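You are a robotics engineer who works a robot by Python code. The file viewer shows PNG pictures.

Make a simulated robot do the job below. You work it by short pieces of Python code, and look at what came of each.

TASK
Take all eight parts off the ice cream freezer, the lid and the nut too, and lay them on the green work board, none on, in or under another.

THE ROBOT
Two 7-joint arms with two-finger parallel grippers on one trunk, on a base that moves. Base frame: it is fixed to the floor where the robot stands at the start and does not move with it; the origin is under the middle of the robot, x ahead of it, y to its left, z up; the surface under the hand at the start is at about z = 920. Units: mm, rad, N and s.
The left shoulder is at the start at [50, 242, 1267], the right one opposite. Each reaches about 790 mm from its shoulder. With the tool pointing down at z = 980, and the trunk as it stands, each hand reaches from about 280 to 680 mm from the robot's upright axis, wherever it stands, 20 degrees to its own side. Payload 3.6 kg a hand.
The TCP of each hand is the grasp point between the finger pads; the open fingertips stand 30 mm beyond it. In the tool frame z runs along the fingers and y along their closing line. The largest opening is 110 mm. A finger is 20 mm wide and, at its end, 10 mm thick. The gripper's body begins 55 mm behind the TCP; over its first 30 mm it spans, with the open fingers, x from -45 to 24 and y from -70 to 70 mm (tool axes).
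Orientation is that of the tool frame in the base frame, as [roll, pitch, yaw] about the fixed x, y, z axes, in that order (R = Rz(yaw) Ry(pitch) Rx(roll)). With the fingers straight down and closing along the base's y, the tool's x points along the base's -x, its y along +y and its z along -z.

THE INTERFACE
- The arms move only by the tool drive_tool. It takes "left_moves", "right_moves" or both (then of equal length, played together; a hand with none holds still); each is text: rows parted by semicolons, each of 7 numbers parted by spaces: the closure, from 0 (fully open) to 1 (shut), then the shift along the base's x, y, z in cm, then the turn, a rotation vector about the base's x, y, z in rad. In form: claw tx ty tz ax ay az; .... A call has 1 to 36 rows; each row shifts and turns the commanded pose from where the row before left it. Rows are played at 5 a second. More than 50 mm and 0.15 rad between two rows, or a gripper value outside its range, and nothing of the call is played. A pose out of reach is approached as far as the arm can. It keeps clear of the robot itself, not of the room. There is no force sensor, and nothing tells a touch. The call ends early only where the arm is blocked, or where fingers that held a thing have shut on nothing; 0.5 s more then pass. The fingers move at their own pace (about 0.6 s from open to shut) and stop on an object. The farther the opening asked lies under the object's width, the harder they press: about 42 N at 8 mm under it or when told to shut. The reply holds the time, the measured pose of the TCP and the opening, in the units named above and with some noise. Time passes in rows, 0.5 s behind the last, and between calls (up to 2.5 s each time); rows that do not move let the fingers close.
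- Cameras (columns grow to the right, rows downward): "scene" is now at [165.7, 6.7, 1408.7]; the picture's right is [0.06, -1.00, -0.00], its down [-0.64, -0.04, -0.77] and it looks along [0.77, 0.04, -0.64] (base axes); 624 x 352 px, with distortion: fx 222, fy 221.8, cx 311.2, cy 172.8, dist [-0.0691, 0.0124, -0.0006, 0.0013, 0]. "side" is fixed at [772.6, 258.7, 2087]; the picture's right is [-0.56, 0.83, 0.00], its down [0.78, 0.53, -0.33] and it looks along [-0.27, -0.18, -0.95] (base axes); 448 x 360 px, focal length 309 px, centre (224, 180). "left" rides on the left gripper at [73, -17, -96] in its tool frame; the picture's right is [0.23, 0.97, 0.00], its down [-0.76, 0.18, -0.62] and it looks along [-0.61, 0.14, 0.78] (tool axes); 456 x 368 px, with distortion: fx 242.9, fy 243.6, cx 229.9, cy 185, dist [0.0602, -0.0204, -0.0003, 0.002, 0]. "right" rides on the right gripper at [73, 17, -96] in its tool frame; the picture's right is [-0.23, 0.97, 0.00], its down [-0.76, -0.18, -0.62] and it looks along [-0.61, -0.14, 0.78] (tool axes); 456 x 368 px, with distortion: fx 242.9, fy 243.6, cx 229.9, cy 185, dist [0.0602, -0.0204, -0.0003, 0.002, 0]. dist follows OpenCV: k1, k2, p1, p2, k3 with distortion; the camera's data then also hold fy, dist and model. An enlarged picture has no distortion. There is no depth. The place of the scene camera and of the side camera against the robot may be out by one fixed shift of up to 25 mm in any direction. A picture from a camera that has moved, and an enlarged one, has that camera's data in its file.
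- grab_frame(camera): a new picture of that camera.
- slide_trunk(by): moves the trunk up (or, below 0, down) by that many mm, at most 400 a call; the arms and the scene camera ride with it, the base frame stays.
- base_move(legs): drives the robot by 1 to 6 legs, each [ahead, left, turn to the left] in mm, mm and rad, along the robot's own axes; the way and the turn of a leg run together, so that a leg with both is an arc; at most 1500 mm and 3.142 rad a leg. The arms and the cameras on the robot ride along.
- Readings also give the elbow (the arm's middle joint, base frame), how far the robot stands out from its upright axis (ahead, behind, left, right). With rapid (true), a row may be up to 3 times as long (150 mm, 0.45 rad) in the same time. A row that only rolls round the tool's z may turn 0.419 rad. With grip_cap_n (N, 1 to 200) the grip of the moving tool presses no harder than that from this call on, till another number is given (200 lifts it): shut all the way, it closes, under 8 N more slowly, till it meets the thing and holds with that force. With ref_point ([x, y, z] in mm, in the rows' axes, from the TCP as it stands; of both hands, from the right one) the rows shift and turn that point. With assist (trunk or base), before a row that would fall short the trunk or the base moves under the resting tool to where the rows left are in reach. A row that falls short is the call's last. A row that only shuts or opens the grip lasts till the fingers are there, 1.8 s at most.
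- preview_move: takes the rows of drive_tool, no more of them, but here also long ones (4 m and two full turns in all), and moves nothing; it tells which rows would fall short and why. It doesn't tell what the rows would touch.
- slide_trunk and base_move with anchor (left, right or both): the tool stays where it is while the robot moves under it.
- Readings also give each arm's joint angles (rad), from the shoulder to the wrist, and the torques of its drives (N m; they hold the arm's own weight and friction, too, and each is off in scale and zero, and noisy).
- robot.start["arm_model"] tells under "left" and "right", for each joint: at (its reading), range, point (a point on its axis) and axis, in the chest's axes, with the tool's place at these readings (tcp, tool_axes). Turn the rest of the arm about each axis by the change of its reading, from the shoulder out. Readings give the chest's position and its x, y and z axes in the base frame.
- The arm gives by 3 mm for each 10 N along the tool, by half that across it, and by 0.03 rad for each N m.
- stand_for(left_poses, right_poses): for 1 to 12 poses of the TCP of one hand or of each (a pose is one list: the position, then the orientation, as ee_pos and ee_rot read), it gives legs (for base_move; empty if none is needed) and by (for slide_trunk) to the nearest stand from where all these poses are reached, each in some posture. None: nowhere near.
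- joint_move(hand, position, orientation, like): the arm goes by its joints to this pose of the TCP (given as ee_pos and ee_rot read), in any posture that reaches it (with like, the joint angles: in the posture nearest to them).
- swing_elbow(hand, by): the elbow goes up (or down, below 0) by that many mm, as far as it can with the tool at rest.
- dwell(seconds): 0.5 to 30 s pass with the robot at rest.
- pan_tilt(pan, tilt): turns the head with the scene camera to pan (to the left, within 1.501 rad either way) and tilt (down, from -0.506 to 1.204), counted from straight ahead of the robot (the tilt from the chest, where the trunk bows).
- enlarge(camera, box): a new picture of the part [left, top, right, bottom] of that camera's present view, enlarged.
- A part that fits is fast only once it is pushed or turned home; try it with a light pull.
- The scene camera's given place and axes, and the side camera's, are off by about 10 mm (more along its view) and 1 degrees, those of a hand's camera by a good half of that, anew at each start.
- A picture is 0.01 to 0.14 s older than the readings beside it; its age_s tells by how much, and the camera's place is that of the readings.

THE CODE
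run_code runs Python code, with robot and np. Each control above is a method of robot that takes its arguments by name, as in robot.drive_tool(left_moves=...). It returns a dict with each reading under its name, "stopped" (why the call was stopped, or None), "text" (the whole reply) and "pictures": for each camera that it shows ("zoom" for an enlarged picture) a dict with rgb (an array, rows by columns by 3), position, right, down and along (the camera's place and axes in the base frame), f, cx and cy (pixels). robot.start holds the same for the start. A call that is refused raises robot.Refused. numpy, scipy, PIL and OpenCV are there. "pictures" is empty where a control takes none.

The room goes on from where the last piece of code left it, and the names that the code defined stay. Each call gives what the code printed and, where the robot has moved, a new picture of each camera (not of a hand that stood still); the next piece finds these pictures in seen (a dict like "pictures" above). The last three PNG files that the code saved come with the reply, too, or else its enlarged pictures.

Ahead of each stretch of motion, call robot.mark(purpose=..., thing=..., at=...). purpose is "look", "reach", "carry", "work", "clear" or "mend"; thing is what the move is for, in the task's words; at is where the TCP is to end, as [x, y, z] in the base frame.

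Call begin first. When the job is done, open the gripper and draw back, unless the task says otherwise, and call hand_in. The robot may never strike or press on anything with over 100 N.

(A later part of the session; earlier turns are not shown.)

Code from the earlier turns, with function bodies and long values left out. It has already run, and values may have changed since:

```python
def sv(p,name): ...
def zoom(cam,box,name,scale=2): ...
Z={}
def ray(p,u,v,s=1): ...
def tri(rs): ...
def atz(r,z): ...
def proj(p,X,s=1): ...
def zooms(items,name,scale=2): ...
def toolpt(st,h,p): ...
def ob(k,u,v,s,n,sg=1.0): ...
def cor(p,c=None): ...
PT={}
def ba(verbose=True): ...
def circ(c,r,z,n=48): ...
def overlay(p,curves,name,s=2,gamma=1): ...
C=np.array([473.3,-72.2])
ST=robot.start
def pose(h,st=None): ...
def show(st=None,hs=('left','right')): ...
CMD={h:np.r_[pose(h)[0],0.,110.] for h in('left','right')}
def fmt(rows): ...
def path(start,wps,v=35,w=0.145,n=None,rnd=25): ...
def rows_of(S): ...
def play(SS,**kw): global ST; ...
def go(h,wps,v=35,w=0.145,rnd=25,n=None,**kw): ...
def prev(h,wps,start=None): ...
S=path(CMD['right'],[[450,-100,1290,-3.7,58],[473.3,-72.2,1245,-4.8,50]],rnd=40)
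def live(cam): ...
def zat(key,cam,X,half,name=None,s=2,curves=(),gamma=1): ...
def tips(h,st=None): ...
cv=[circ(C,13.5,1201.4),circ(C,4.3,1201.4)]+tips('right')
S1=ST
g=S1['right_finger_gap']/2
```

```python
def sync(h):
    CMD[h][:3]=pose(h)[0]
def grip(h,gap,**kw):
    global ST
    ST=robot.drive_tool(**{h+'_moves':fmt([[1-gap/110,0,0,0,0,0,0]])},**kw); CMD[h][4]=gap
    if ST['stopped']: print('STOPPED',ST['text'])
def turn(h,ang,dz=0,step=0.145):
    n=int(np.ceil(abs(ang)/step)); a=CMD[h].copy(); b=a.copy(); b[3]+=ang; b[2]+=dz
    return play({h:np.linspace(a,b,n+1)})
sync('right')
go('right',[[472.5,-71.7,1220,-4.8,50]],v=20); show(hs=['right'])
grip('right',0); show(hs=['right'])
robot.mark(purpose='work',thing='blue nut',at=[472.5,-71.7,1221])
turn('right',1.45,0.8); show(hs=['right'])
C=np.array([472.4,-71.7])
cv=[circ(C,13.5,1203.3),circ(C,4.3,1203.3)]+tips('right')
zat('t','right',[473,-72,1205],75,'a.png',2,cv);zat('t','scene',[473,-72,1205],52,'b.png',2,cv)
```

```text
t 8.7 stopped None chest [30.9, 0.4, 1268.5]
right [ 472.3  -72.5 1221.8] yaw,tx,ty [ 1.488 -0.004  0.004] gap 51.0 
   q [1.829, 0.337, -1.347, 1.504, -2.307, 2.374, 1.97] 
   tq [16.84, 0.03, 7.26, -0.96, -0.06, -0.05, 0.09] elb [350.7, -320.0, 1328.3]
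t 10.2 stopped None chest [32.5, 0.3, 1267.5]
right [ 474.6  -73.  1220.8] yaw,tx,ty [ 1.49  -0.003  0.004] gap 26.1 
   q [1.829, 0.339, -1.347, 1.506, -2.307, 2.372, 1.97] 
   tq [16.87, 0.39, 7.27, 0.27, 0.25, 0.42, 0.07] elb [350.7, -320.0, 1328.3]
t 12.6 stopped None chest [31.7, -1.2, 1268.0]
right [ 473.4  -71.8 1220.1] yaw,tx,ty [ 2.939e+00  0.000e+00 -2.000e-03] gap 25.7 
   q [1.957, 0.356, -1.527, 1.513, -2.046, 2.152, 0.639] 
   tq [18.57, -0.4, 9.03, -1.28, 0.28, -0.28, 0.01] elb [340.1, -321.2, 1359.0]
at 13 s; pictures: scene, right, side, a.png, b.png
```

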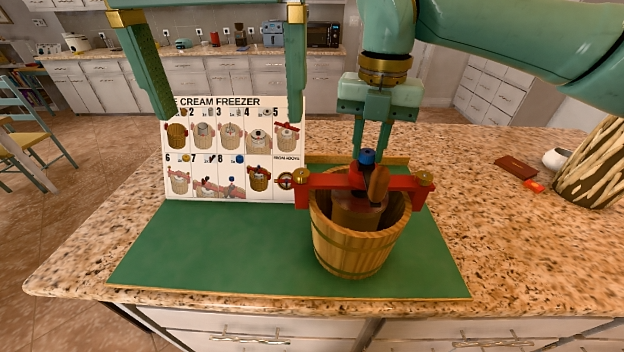

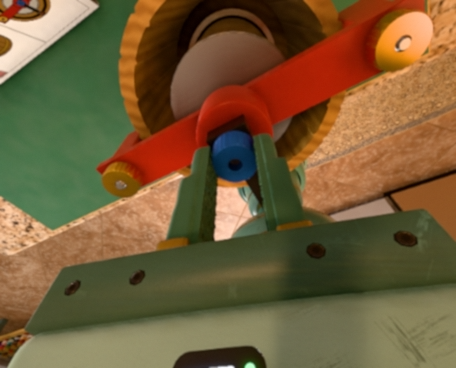

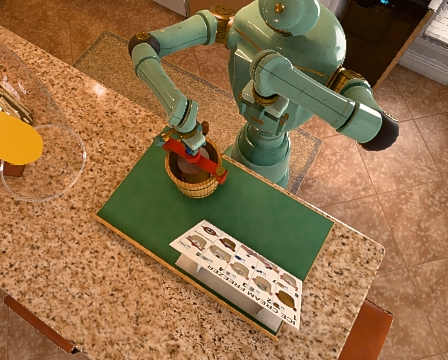

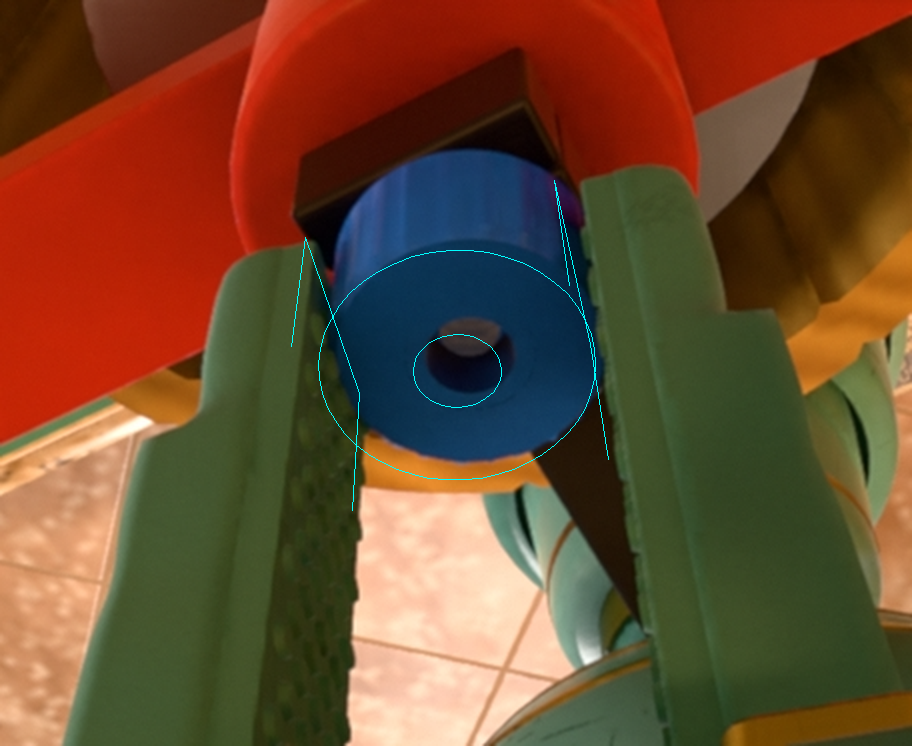

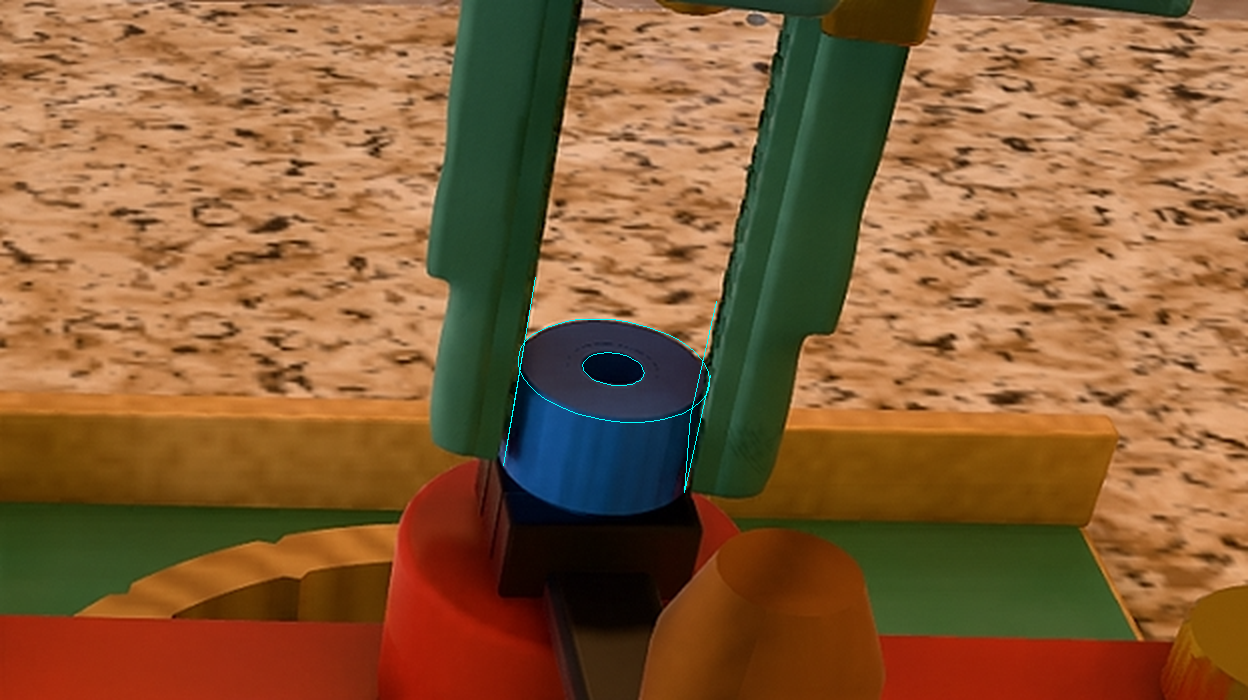

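```python
def turn(h,ang,d=(0,0,0),step=0.145):
    n=int(np.ceil(abs(ang)/step)); a=CMD[h].copy(); b=a.copy(); b[3]+=ang; b[:3]+=d
    return play({h:np.linspace(a,b,n+1)})
turn('right',3.45,(1.2,0,3.5)); show(hs=['right']); print(CMD['right'])
cv=[circ(C,13.5,1203.3),circ(C,4.3,1203.3)]+tips('right')
zat('t','right',[473,-72,1205],75,'a.png',2,cv);zat('t','scene',[473,-72,1205],52,'b.png',2,cv,.7)
```

```text
t 17.7 stopped None chest [31.8, -0.7, 1269.1]
right [ 473.8  -73.  1222.9] yaw,tx,ty [ 0.11  -0.001  0.007] gap 25.4 
   q [2.126, 0.339, -1.775, 1.496, -1.74, 1.916, -2.758] 
   tq [20.79, 0.98, 10.37, -4.75, -0.6, -1.03, -0.01] elb [324.6, -317.7, 1399.8]
[ 4.7370e+02 -7.1700e+01  1.2243e+03  1.0000e-01  0.0000e+00]
at 18 s; pictures: scene, right, side, a.png, b.png
```

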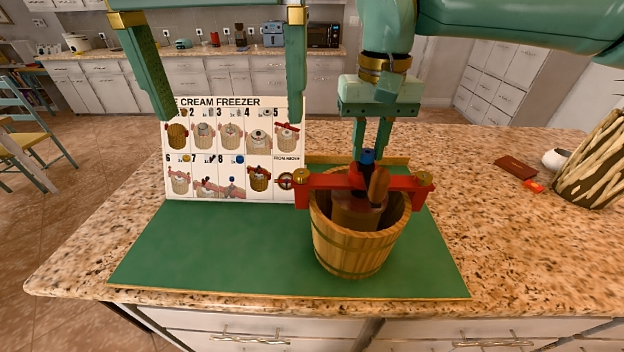

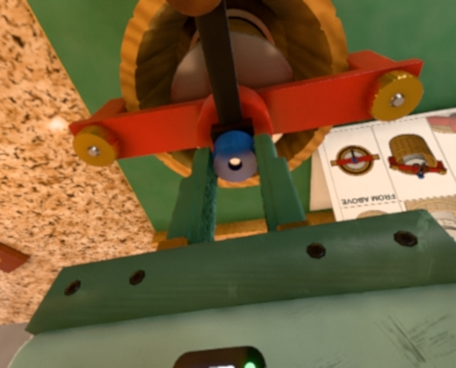

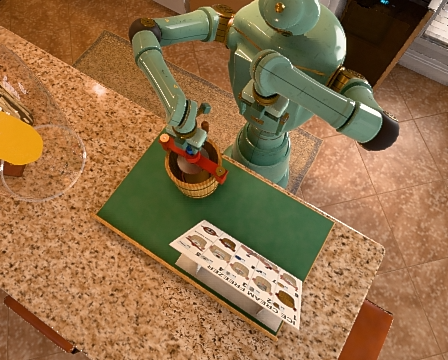

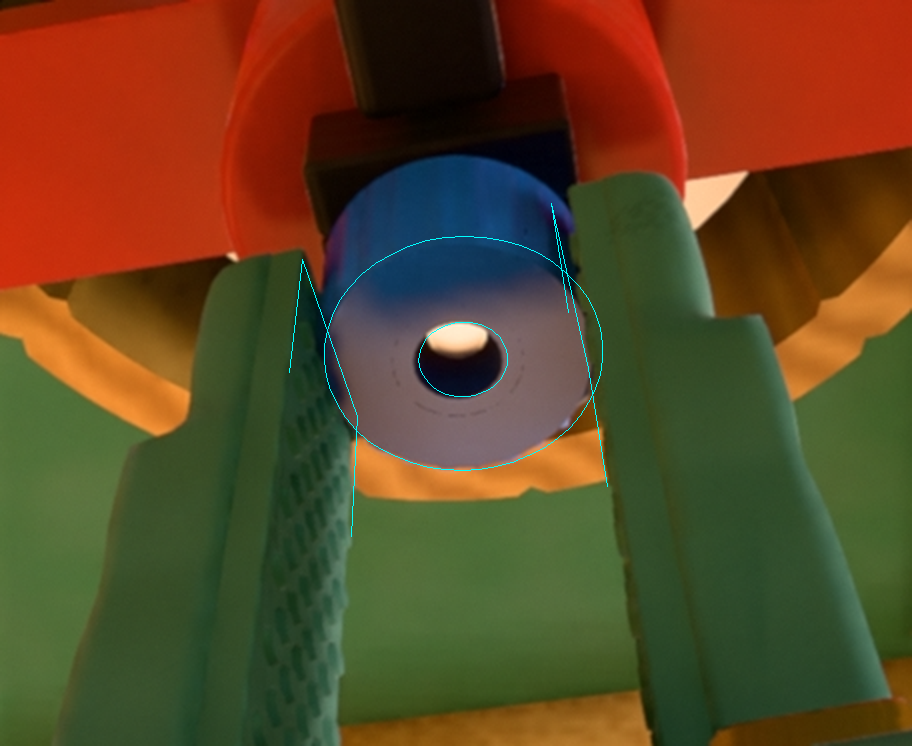

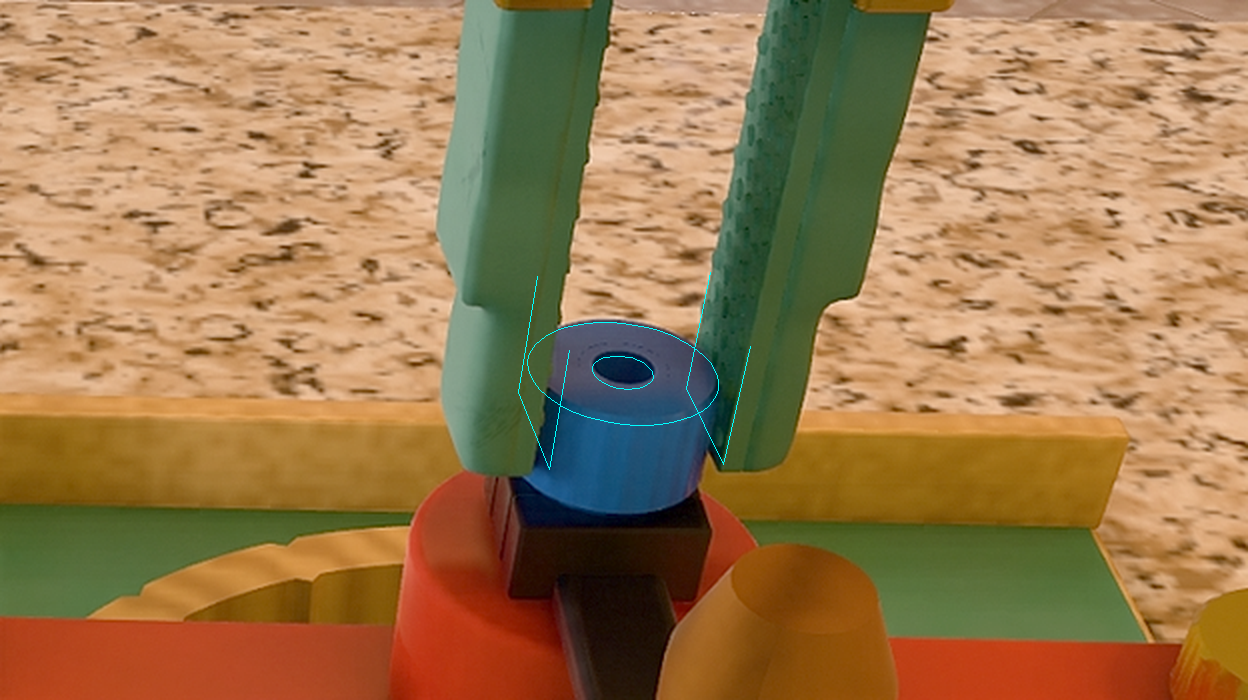

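```python
def nudge(h,d,n=2):
    a=CMD[h].copy(); b=a.copy(); b[:3]+=d
    return play({h:np.linspace(a,b,n+1)})
nudge('right',(0,0,3)); show(hs=['right']); print(CMD['right'])
cv=[circ(C,13.5,1203.3),circ(C,4.3,1203.3)]+tips('right')
zat('t','right',[473,-72,1205],75,'a.png',2,cv);zat('t','scene',[473,-72,1205],52,'b.png',2,cv,.7)
```

```text
t 18.2 stopped None chest [31.1, -0.9, 1269.0]
right [ 473.9  -73.  1222.9] yaw,tx,ty [ 0.11  -0.002  0.009] gap 25.4 
   q [2.128, 0.34, -1.775, 1.499, -1.738, 1.916, -2.756] 
   tq [23.64, 2.4, 12.04, -6.09, -0.89, -0.95, 0.03] elb [324.0, -321.1, 1398.6]
[ 4.7370e+02 -7.1700e+01  1.2273e+03  1.0000e-01  0.0000e+00]
at 18 s; pictures: scene, side, a.png, b.png
```

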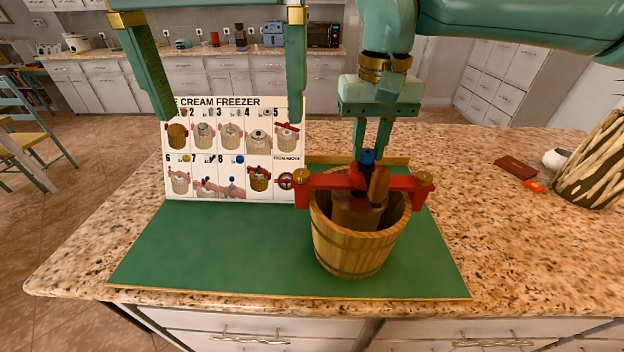

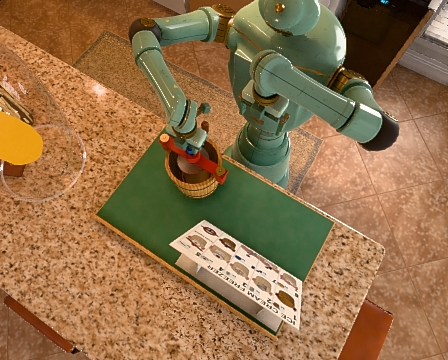

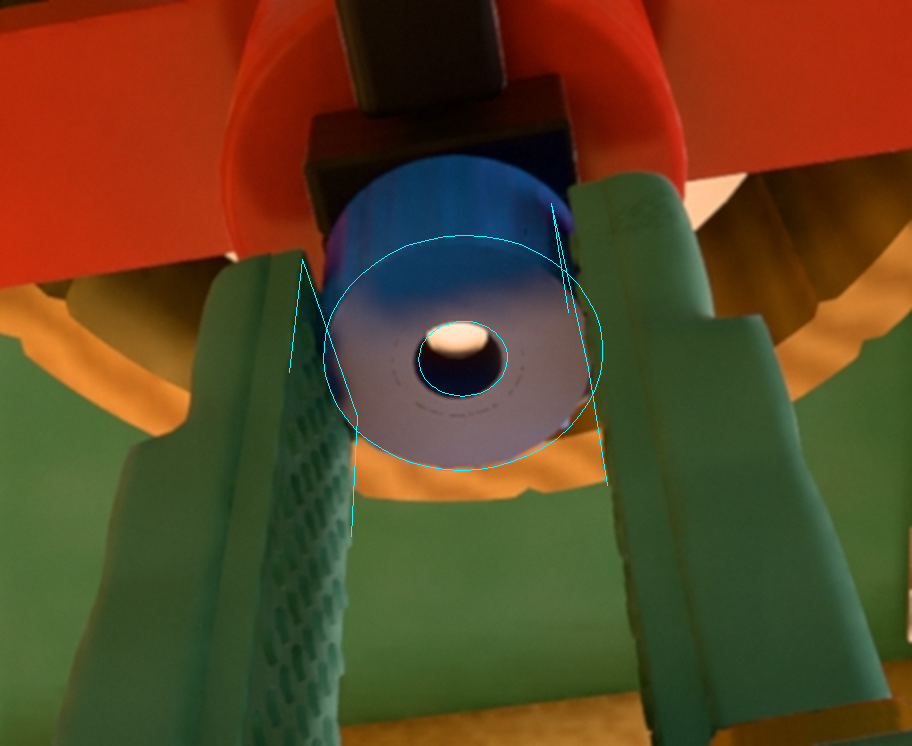

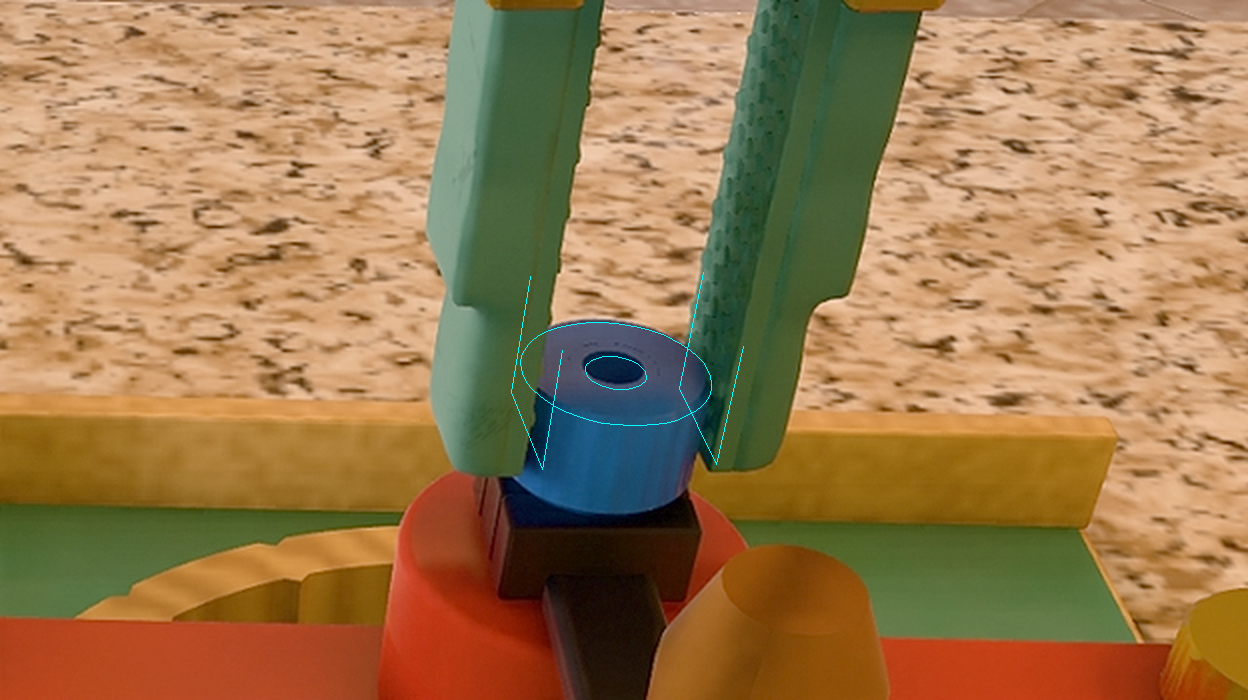

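```python
nudge('right',(0,-0.6,-4.5),1)
a=CMD['right'].copy(); b=a.copy(); b[4]=38; c=b.copy(); c[2]=1219.5
play({'right':np.array([a,b,(b+c)/2,c])})
turn('right',-5.6,step=0.4); show(hs=['right'])
grip('right',0); show(hs=['right'])
turn('right',2.4,(0,0,1.5)); show(hs=['right']); print(CMD['right'])
cv=[circ(C,13.5,1203.3),circ(C,4.3,1203.3)]+tips('right')
zat('t','right',[473,-72,1205],75,'a.png',2,cv);zat('t','scene',[473,-72,1205],52,'b.png',2,cv,.7)
```

```text
t 23.0 stopped None chest [31.5, -0.2, 1268.2]
right [ 475.   -72.7 1220.5] yaw,tx,ty [0.781 0.004 0.004] gap 37.6 
   q [1.787, 0.33, -1.288, 1.499, -2.4, 2.442, 2.625] 
   tq [16.48, -0.59, 7.09, -0.65, 0.0, -0.09, -0.01] elb [349.9, -316.7, 1314.7]
t 23.6 stopped None chest [29.7, -0.3, 1267.3]
right [ 474.3  -72.7 1220.2] yaw,tx,ty [0.784 0.002 0.006] gap 25.7 
   q [1.787, 0.332, -1.288, 1.501, -2.396, 2.443, 2.625] 
   tq [17.59, 1.28, 7.42, -1.04, -0.73, -0.32, 0.07] elb [350.4, -316.0, 1314.6]
t 27.4 stopped None chest [29.7, -0.7, 1267.3]
right [ 472.4  -71.4 1222.4] yaw,tx,ty [-3.103 -0.004  0.006] gap 25.7 
   q [1.997, 0.354, -1.587, 1.503, -1.972, 2.101, 0.407] 
   tq [18.46, 1.47, 8.27, -2.7, -0.73, -0.81, 0.04] elb [333.5, -324.7, 1370.3]
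[ 473.7  -72.3 1221.    -3.1    0. ]
at 27 s; pictures: scene, right, side, a.png, b.png
```

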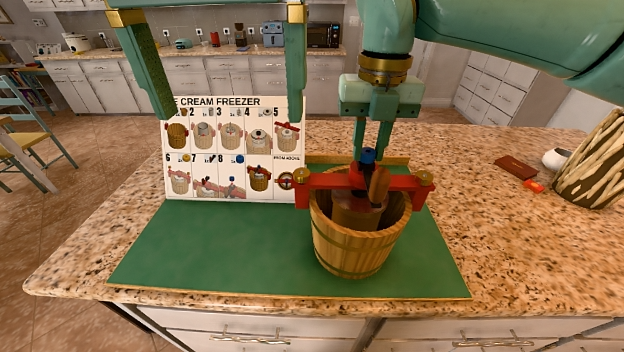

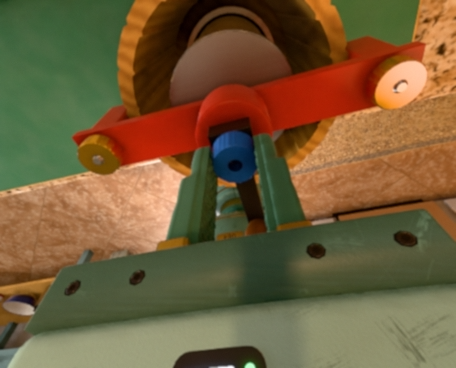

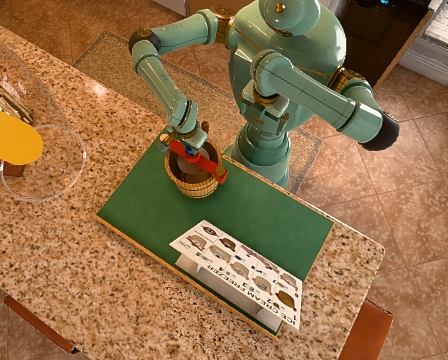

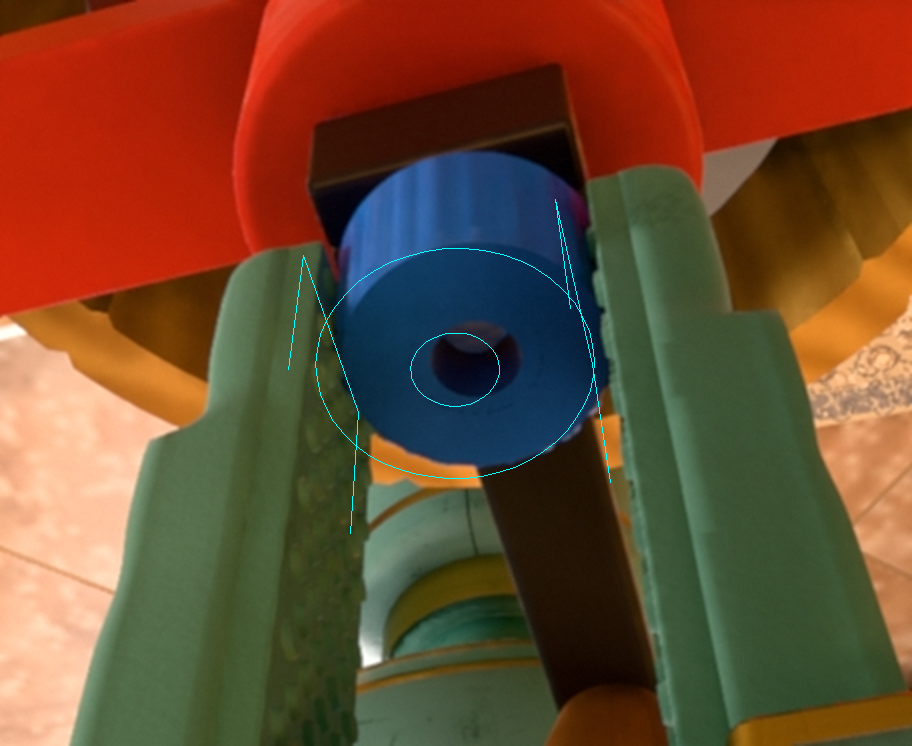

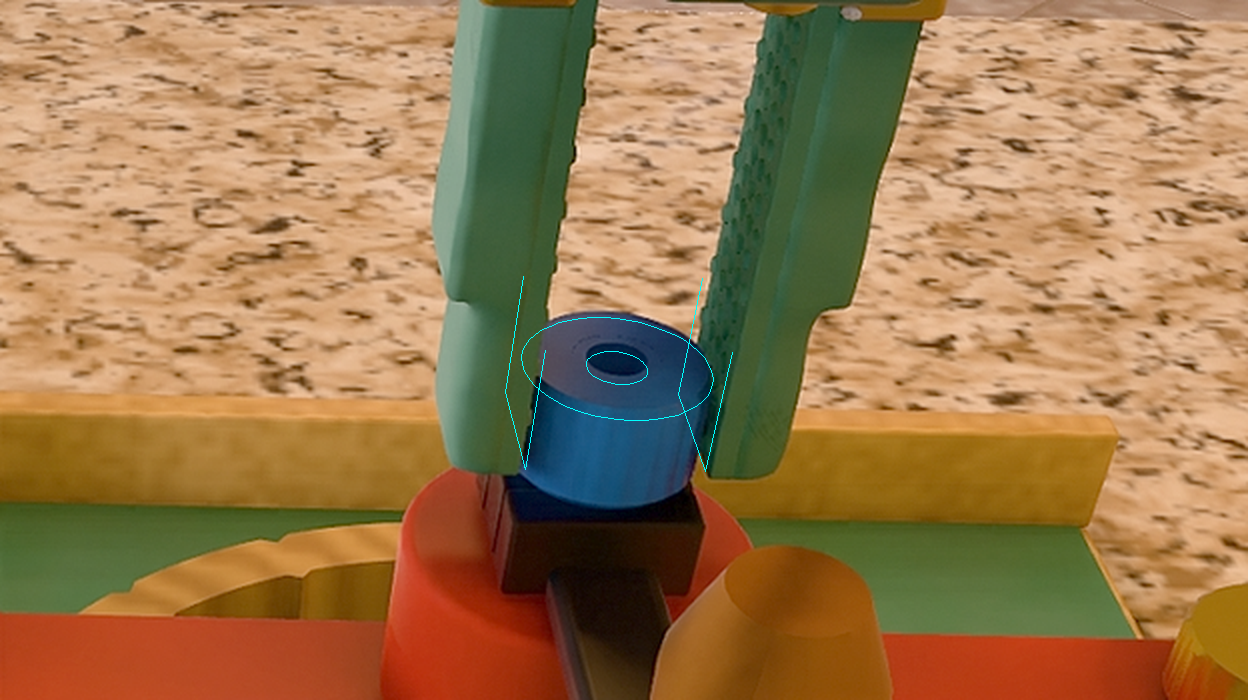

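```python
turn('right',3.2,(0,0,3.5)); show(hs=['right']); print(CMD['right'])
cv=[circ(C,13.5,1203.3),circ(C,4.3,1203.3)]+tips('right')
zat('t','right',[473,-72,1205],75,'a.png',2,cv);zat('t','scene',[473,-72,1205],52,'b.png',2,cv,.7)
```

```text
t 32.3 stopped None chest [31.3, 0.1, 1268.0]
right [ 473.5  -73.  1221.9] yaw,tx,ty [ 0.094 -0.005  0.003] gap 25.7 
   q [2.145, 0.337, -1.794, 1.499, -1.719, 1.901, -2.738] 
   tq [21.74, 1.82, 9.75, -5.67, -0.47, -0.26, -0.02] elb [322.4, -315.9, 1401.9]
[ 4.7370e+02 -7.2300e+01  1.2245e+03  1.0000e-01  0.0000e+00]
at 32 s; pictures: scene, right, side, a.png, b.png
```

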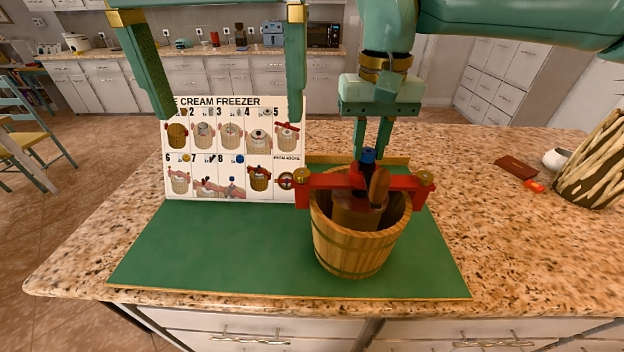

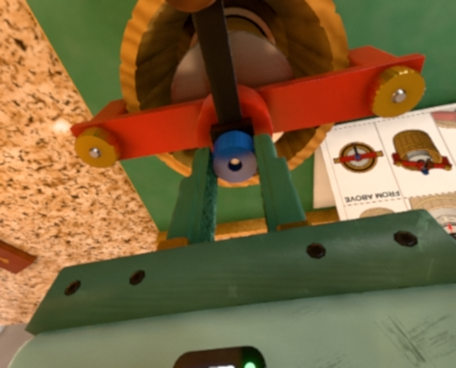

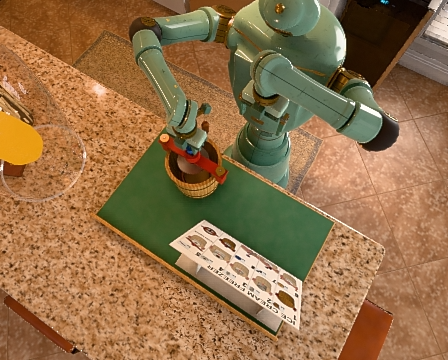

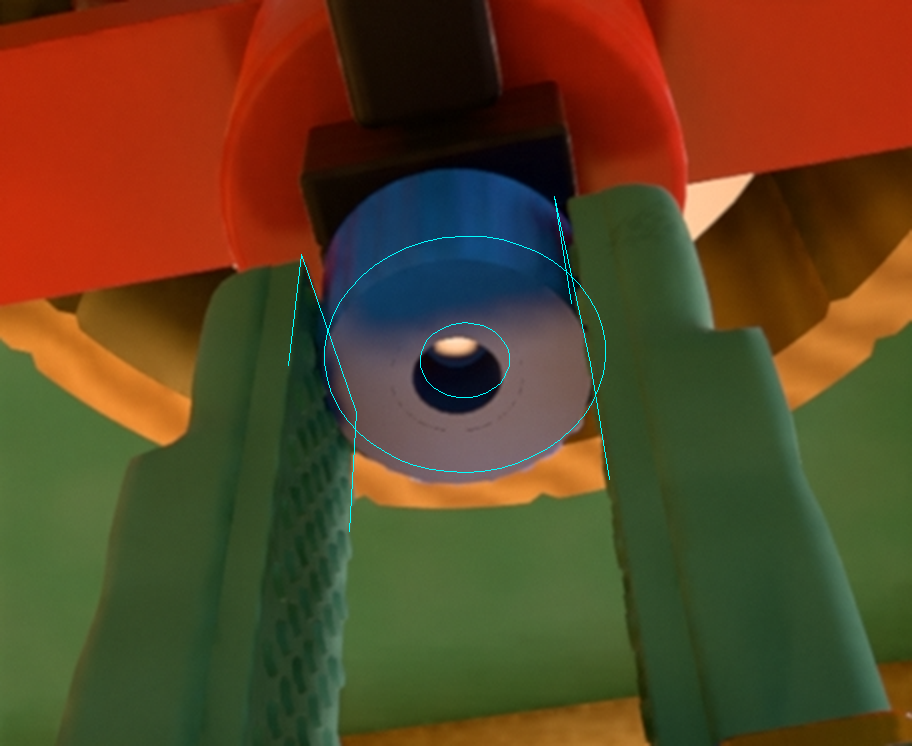

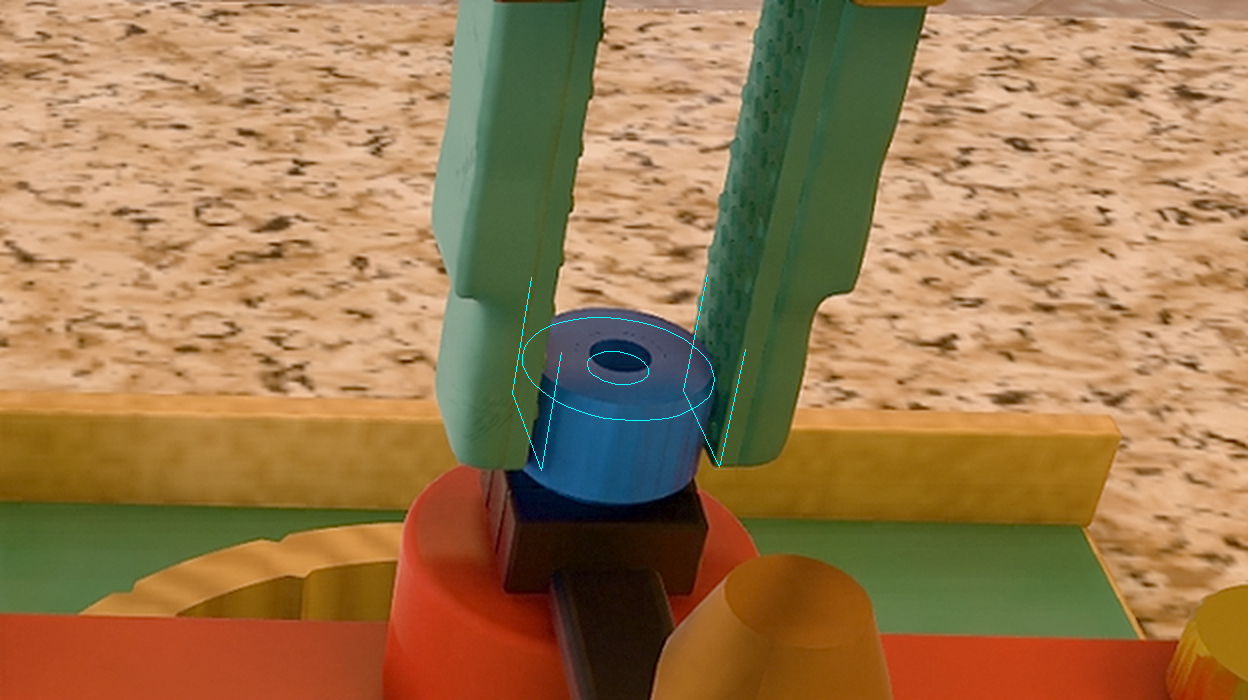

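```python
def roll_states(a,ang,d0=(0,0,0),d1=(0,0,0),step=0.38,gap=None):
    """eased roll: slow first/last rows carry small shifts"""
    sg=np.sign(ang); S=[a.copy()]
    def add(da,d):
        b=S[-1].copy(); b[3]+=da; b[:3]+=d
        if gap is not None: b[4]=gap
        S.append(b)
    add(sg*.14,np.array(d0,float)); mid=ang-sg*.42; n=int(np.ceil(abs(mid)/step))
    for i in range(n): add(mid/n,0)
    add(sg*.14,np.array(d1)/2.); add(sg*.14,np.array(d1)/2.)
    return np.array(S)
def rewind(h,z,ang,gap):
    a=CMD[h].copy(); b=a.copy(); b[2]=min(a[2],pose(h)[0][2]); c=b.copy(); c[4]=gap
    S=roll_states(c,-ang,d0=(0,0,z-c[2]),step=.4)
    play({h:np.vstack([[a,b],S])})
def stroke(h,ang,lift=5):
    grip(h,0); z0=pose(h)[0][2]; t0=ST[h+'_joint torques'][0]; print('gripped',pose(h)[0],ST[h+'_finger_gap'],t0)
    play({h:roll_states(CMD[h],ang,(0,0,1.5),(0,0,lift-1.5),step=.33)})
    p=pose(h)[0]; print('end',p,'cmd',CMD[h].round(2),'rise',round(p[2]-z0,1),'tq',ST[h+'_joint torques'],'q7',ST[h+'_joint angles'][6],ST[h+'_finger_gap'])
    return p[2]-z0
np.set_printoptions(suppress=True)
rewind('right',1221,5.6,38); stroke('right',5.6)
cv=[circ(C,13.5,1203.3),circ(C,4.3,1203.3)]+tips('right')
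zat('t','scene',[473,-72,1205],52,'b.png',2,cv,.7)
```

```text
gripped [ 473.9  -71.7 1224. ] 25.6 17.43
end [ 474.3  -72.9 1224.9] cmd [ 473.7  -72.3 1226.     0.1    0. ] rise 0.9 tq [21.28, 1.77, 9.88, -5.2, -0.6, -0.5, 0.01] q7 -2.756 25.6
at 41 s; pictures: scene, side, b.png
```

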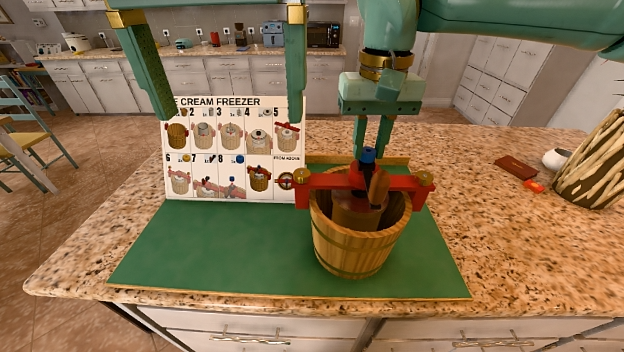

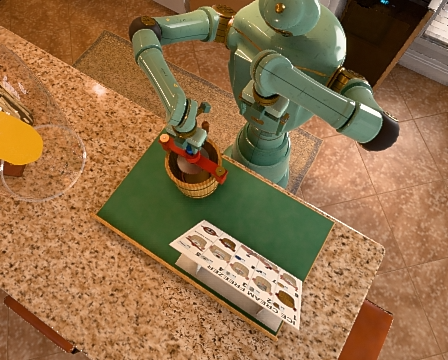

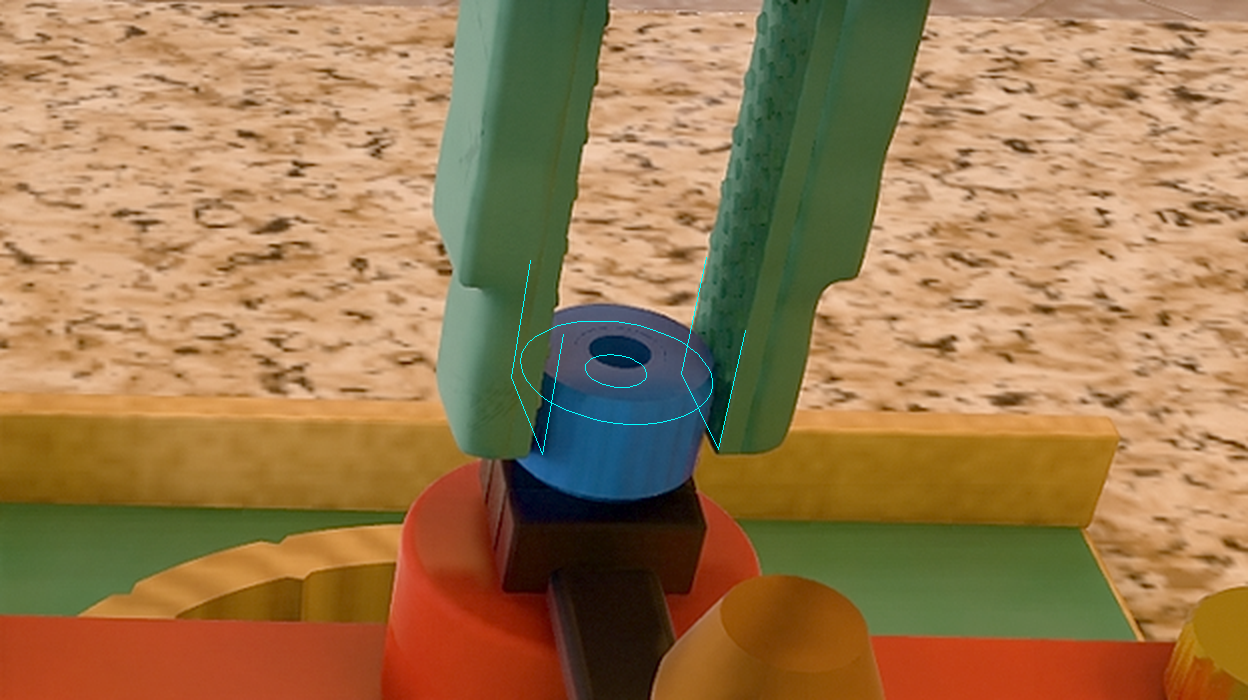

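```python
rewind('right',1221,5.6,38); print(pose('right')[0]); stroke('right',5.6)
cv=[circ(C,13.5,1203.3),circ(C,4.3,1203.3)]+tips('right')
zat('t','scene',[473,-72,1205],52,'b.png',2,cv,.7)
```

```text
[ 474.4  -74.7 1224.3]
gripped [ 473.6  -73.5 1223.8] 25.9 17.2
end [ 473.1  -72.1 1225.2] cmd [ 473.7  -72.3 1226.     0.1    0. ] rise 1.4 tq [19.76, 1.63, 9.11, -5.46, -0.81, -0.78, 0.06] q7 -2.752 25.9
at 50 s; pictures: scene, side, b.png
```

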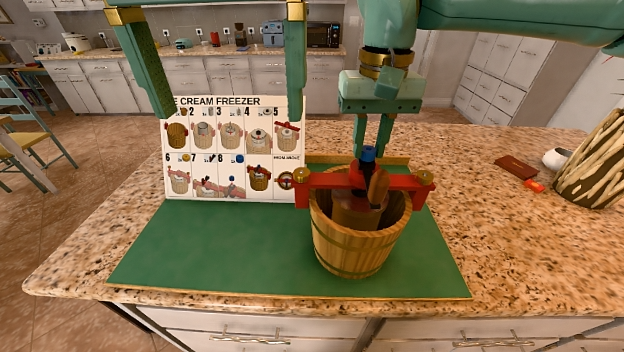

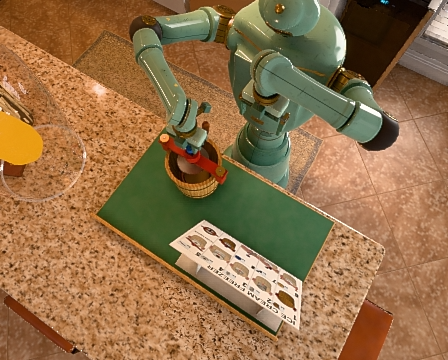

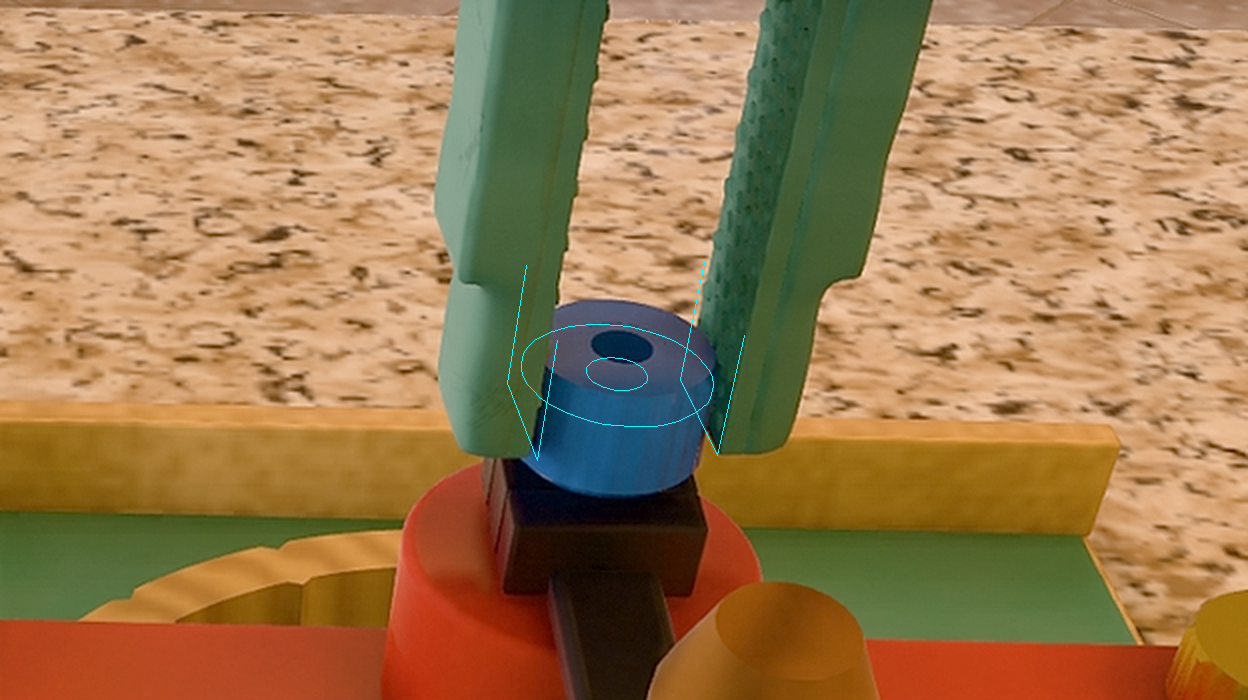

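```python
nst=4
for i in range(3):
    rewind('right',1222+i,5.6,38); r=stroke('right',5.6); nst+=1
    if r>2.7: break
print(nst)
cv=[circ(C,13.5,1203.3),circ(C,4.3,1203.3)]+tips('right')
zat('t','right',[473,-72,1205],75,'a.png',2,cv);zat('t','scene',[473,-72,1205],52,'b.png',2,cv,.6)
```

```text
gripped [ 474.2  -73.2 1226. ] 25.9 17.21
end [ 475.   -71.9 1229.4] cmd [ 473.7  -72.3 1227.     0.1    0. ] rise 3.4 tq [15.7, 0.44, 6.68, -3.21, -0.64, -0.73, 0.03] q7 -2.773 25.8
5
at 60 s; pictures: scene, right, side, a.png, b.png
```

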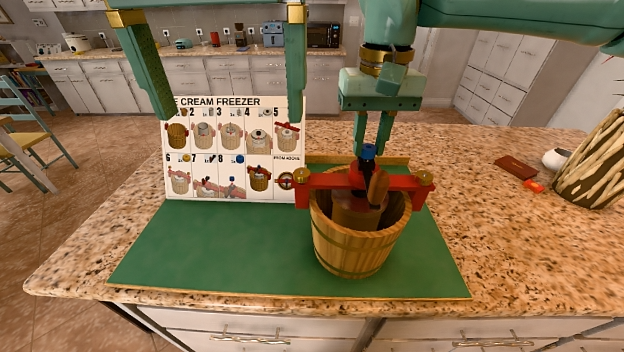

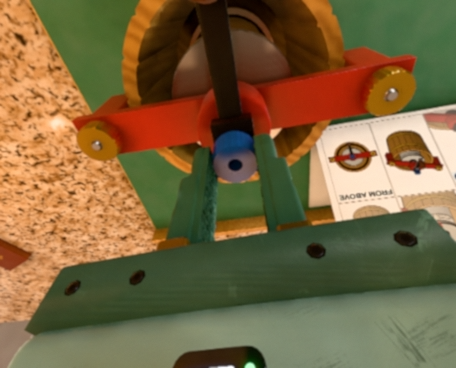

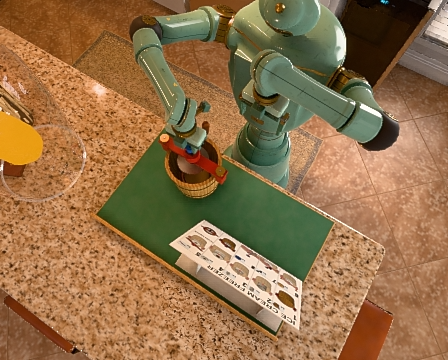

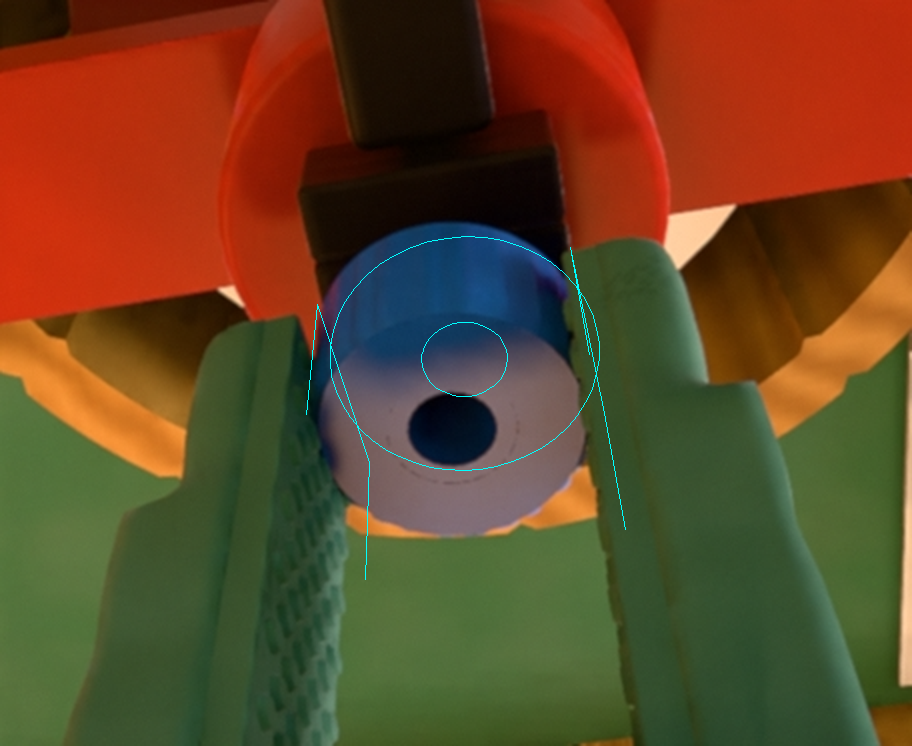

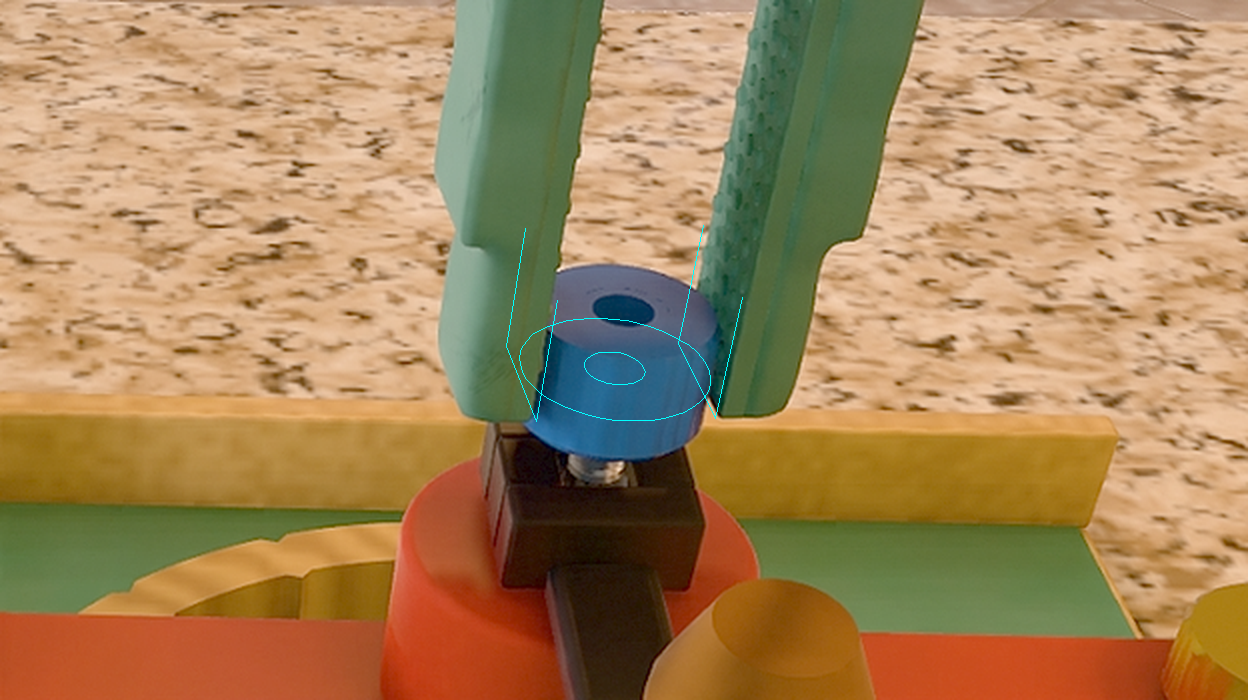

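```python
sync('right')
W=[[474.5,-72,1265,0.1,0],[402,-272,1235,0.0,0],[402,-272,985,-0.1,0]]
prev('right',W)
robot.mark(purpose='carry',thing='blue nut',at=[402,-272,964])
nudge('right',(-0.5,0,8),2); show(hs=['right'])
if pose('right')[0][2]>1234:
    go('right',W,v=35,rnd=45); show(hs=['right'])
    S2=ST
    zat('r10','right',PT['bNR'],60,'a.png',2);zat('s10','scene',[390,-285,945],52,'b.png',2,tips('right'))
    print(proj(cor(Z['r10']),PT['bNR'],2),proj(cor(Z['s10']),PT['bNR'],2))
```

```text
every row is in reach
t 60.3 stopped None chest [30.9, 1.1, 1268.1]
right [ 475.6  -72.  1236.6] yaw,tx,ty [0.102 0.001 0.   ] gap 25.8 
   q [2.169, 0.33, -1.792, 1.468, -1.707, 1.929, -2.782] 
   tq [15.7, -0.22, 6.65, -2.92, -0.07, -0.01, 0.06] elb [318.1, -313.4, 1411.7]
t 63.9 stopped None chest [30.9, 0.8, 1268.1]
right [ 401.4 -272.9  984.4] yaw,tx,ty [-0.092 -0.003  0.004] gap 25.8 
   q [1.777, 1.0, -2.032, 2.04, -2.096, 1.456, -2.424] 
   tq [12.33, -0.61, 7.06, 0.39, -0.14, -0.17, 0.05] elb [236.6, -489.5, 1276.6]
[456.32295707 373.19968369] [853.7794255  574.82868965]
at 64 s; pictures: scene, right, side, a.png, b.png
```

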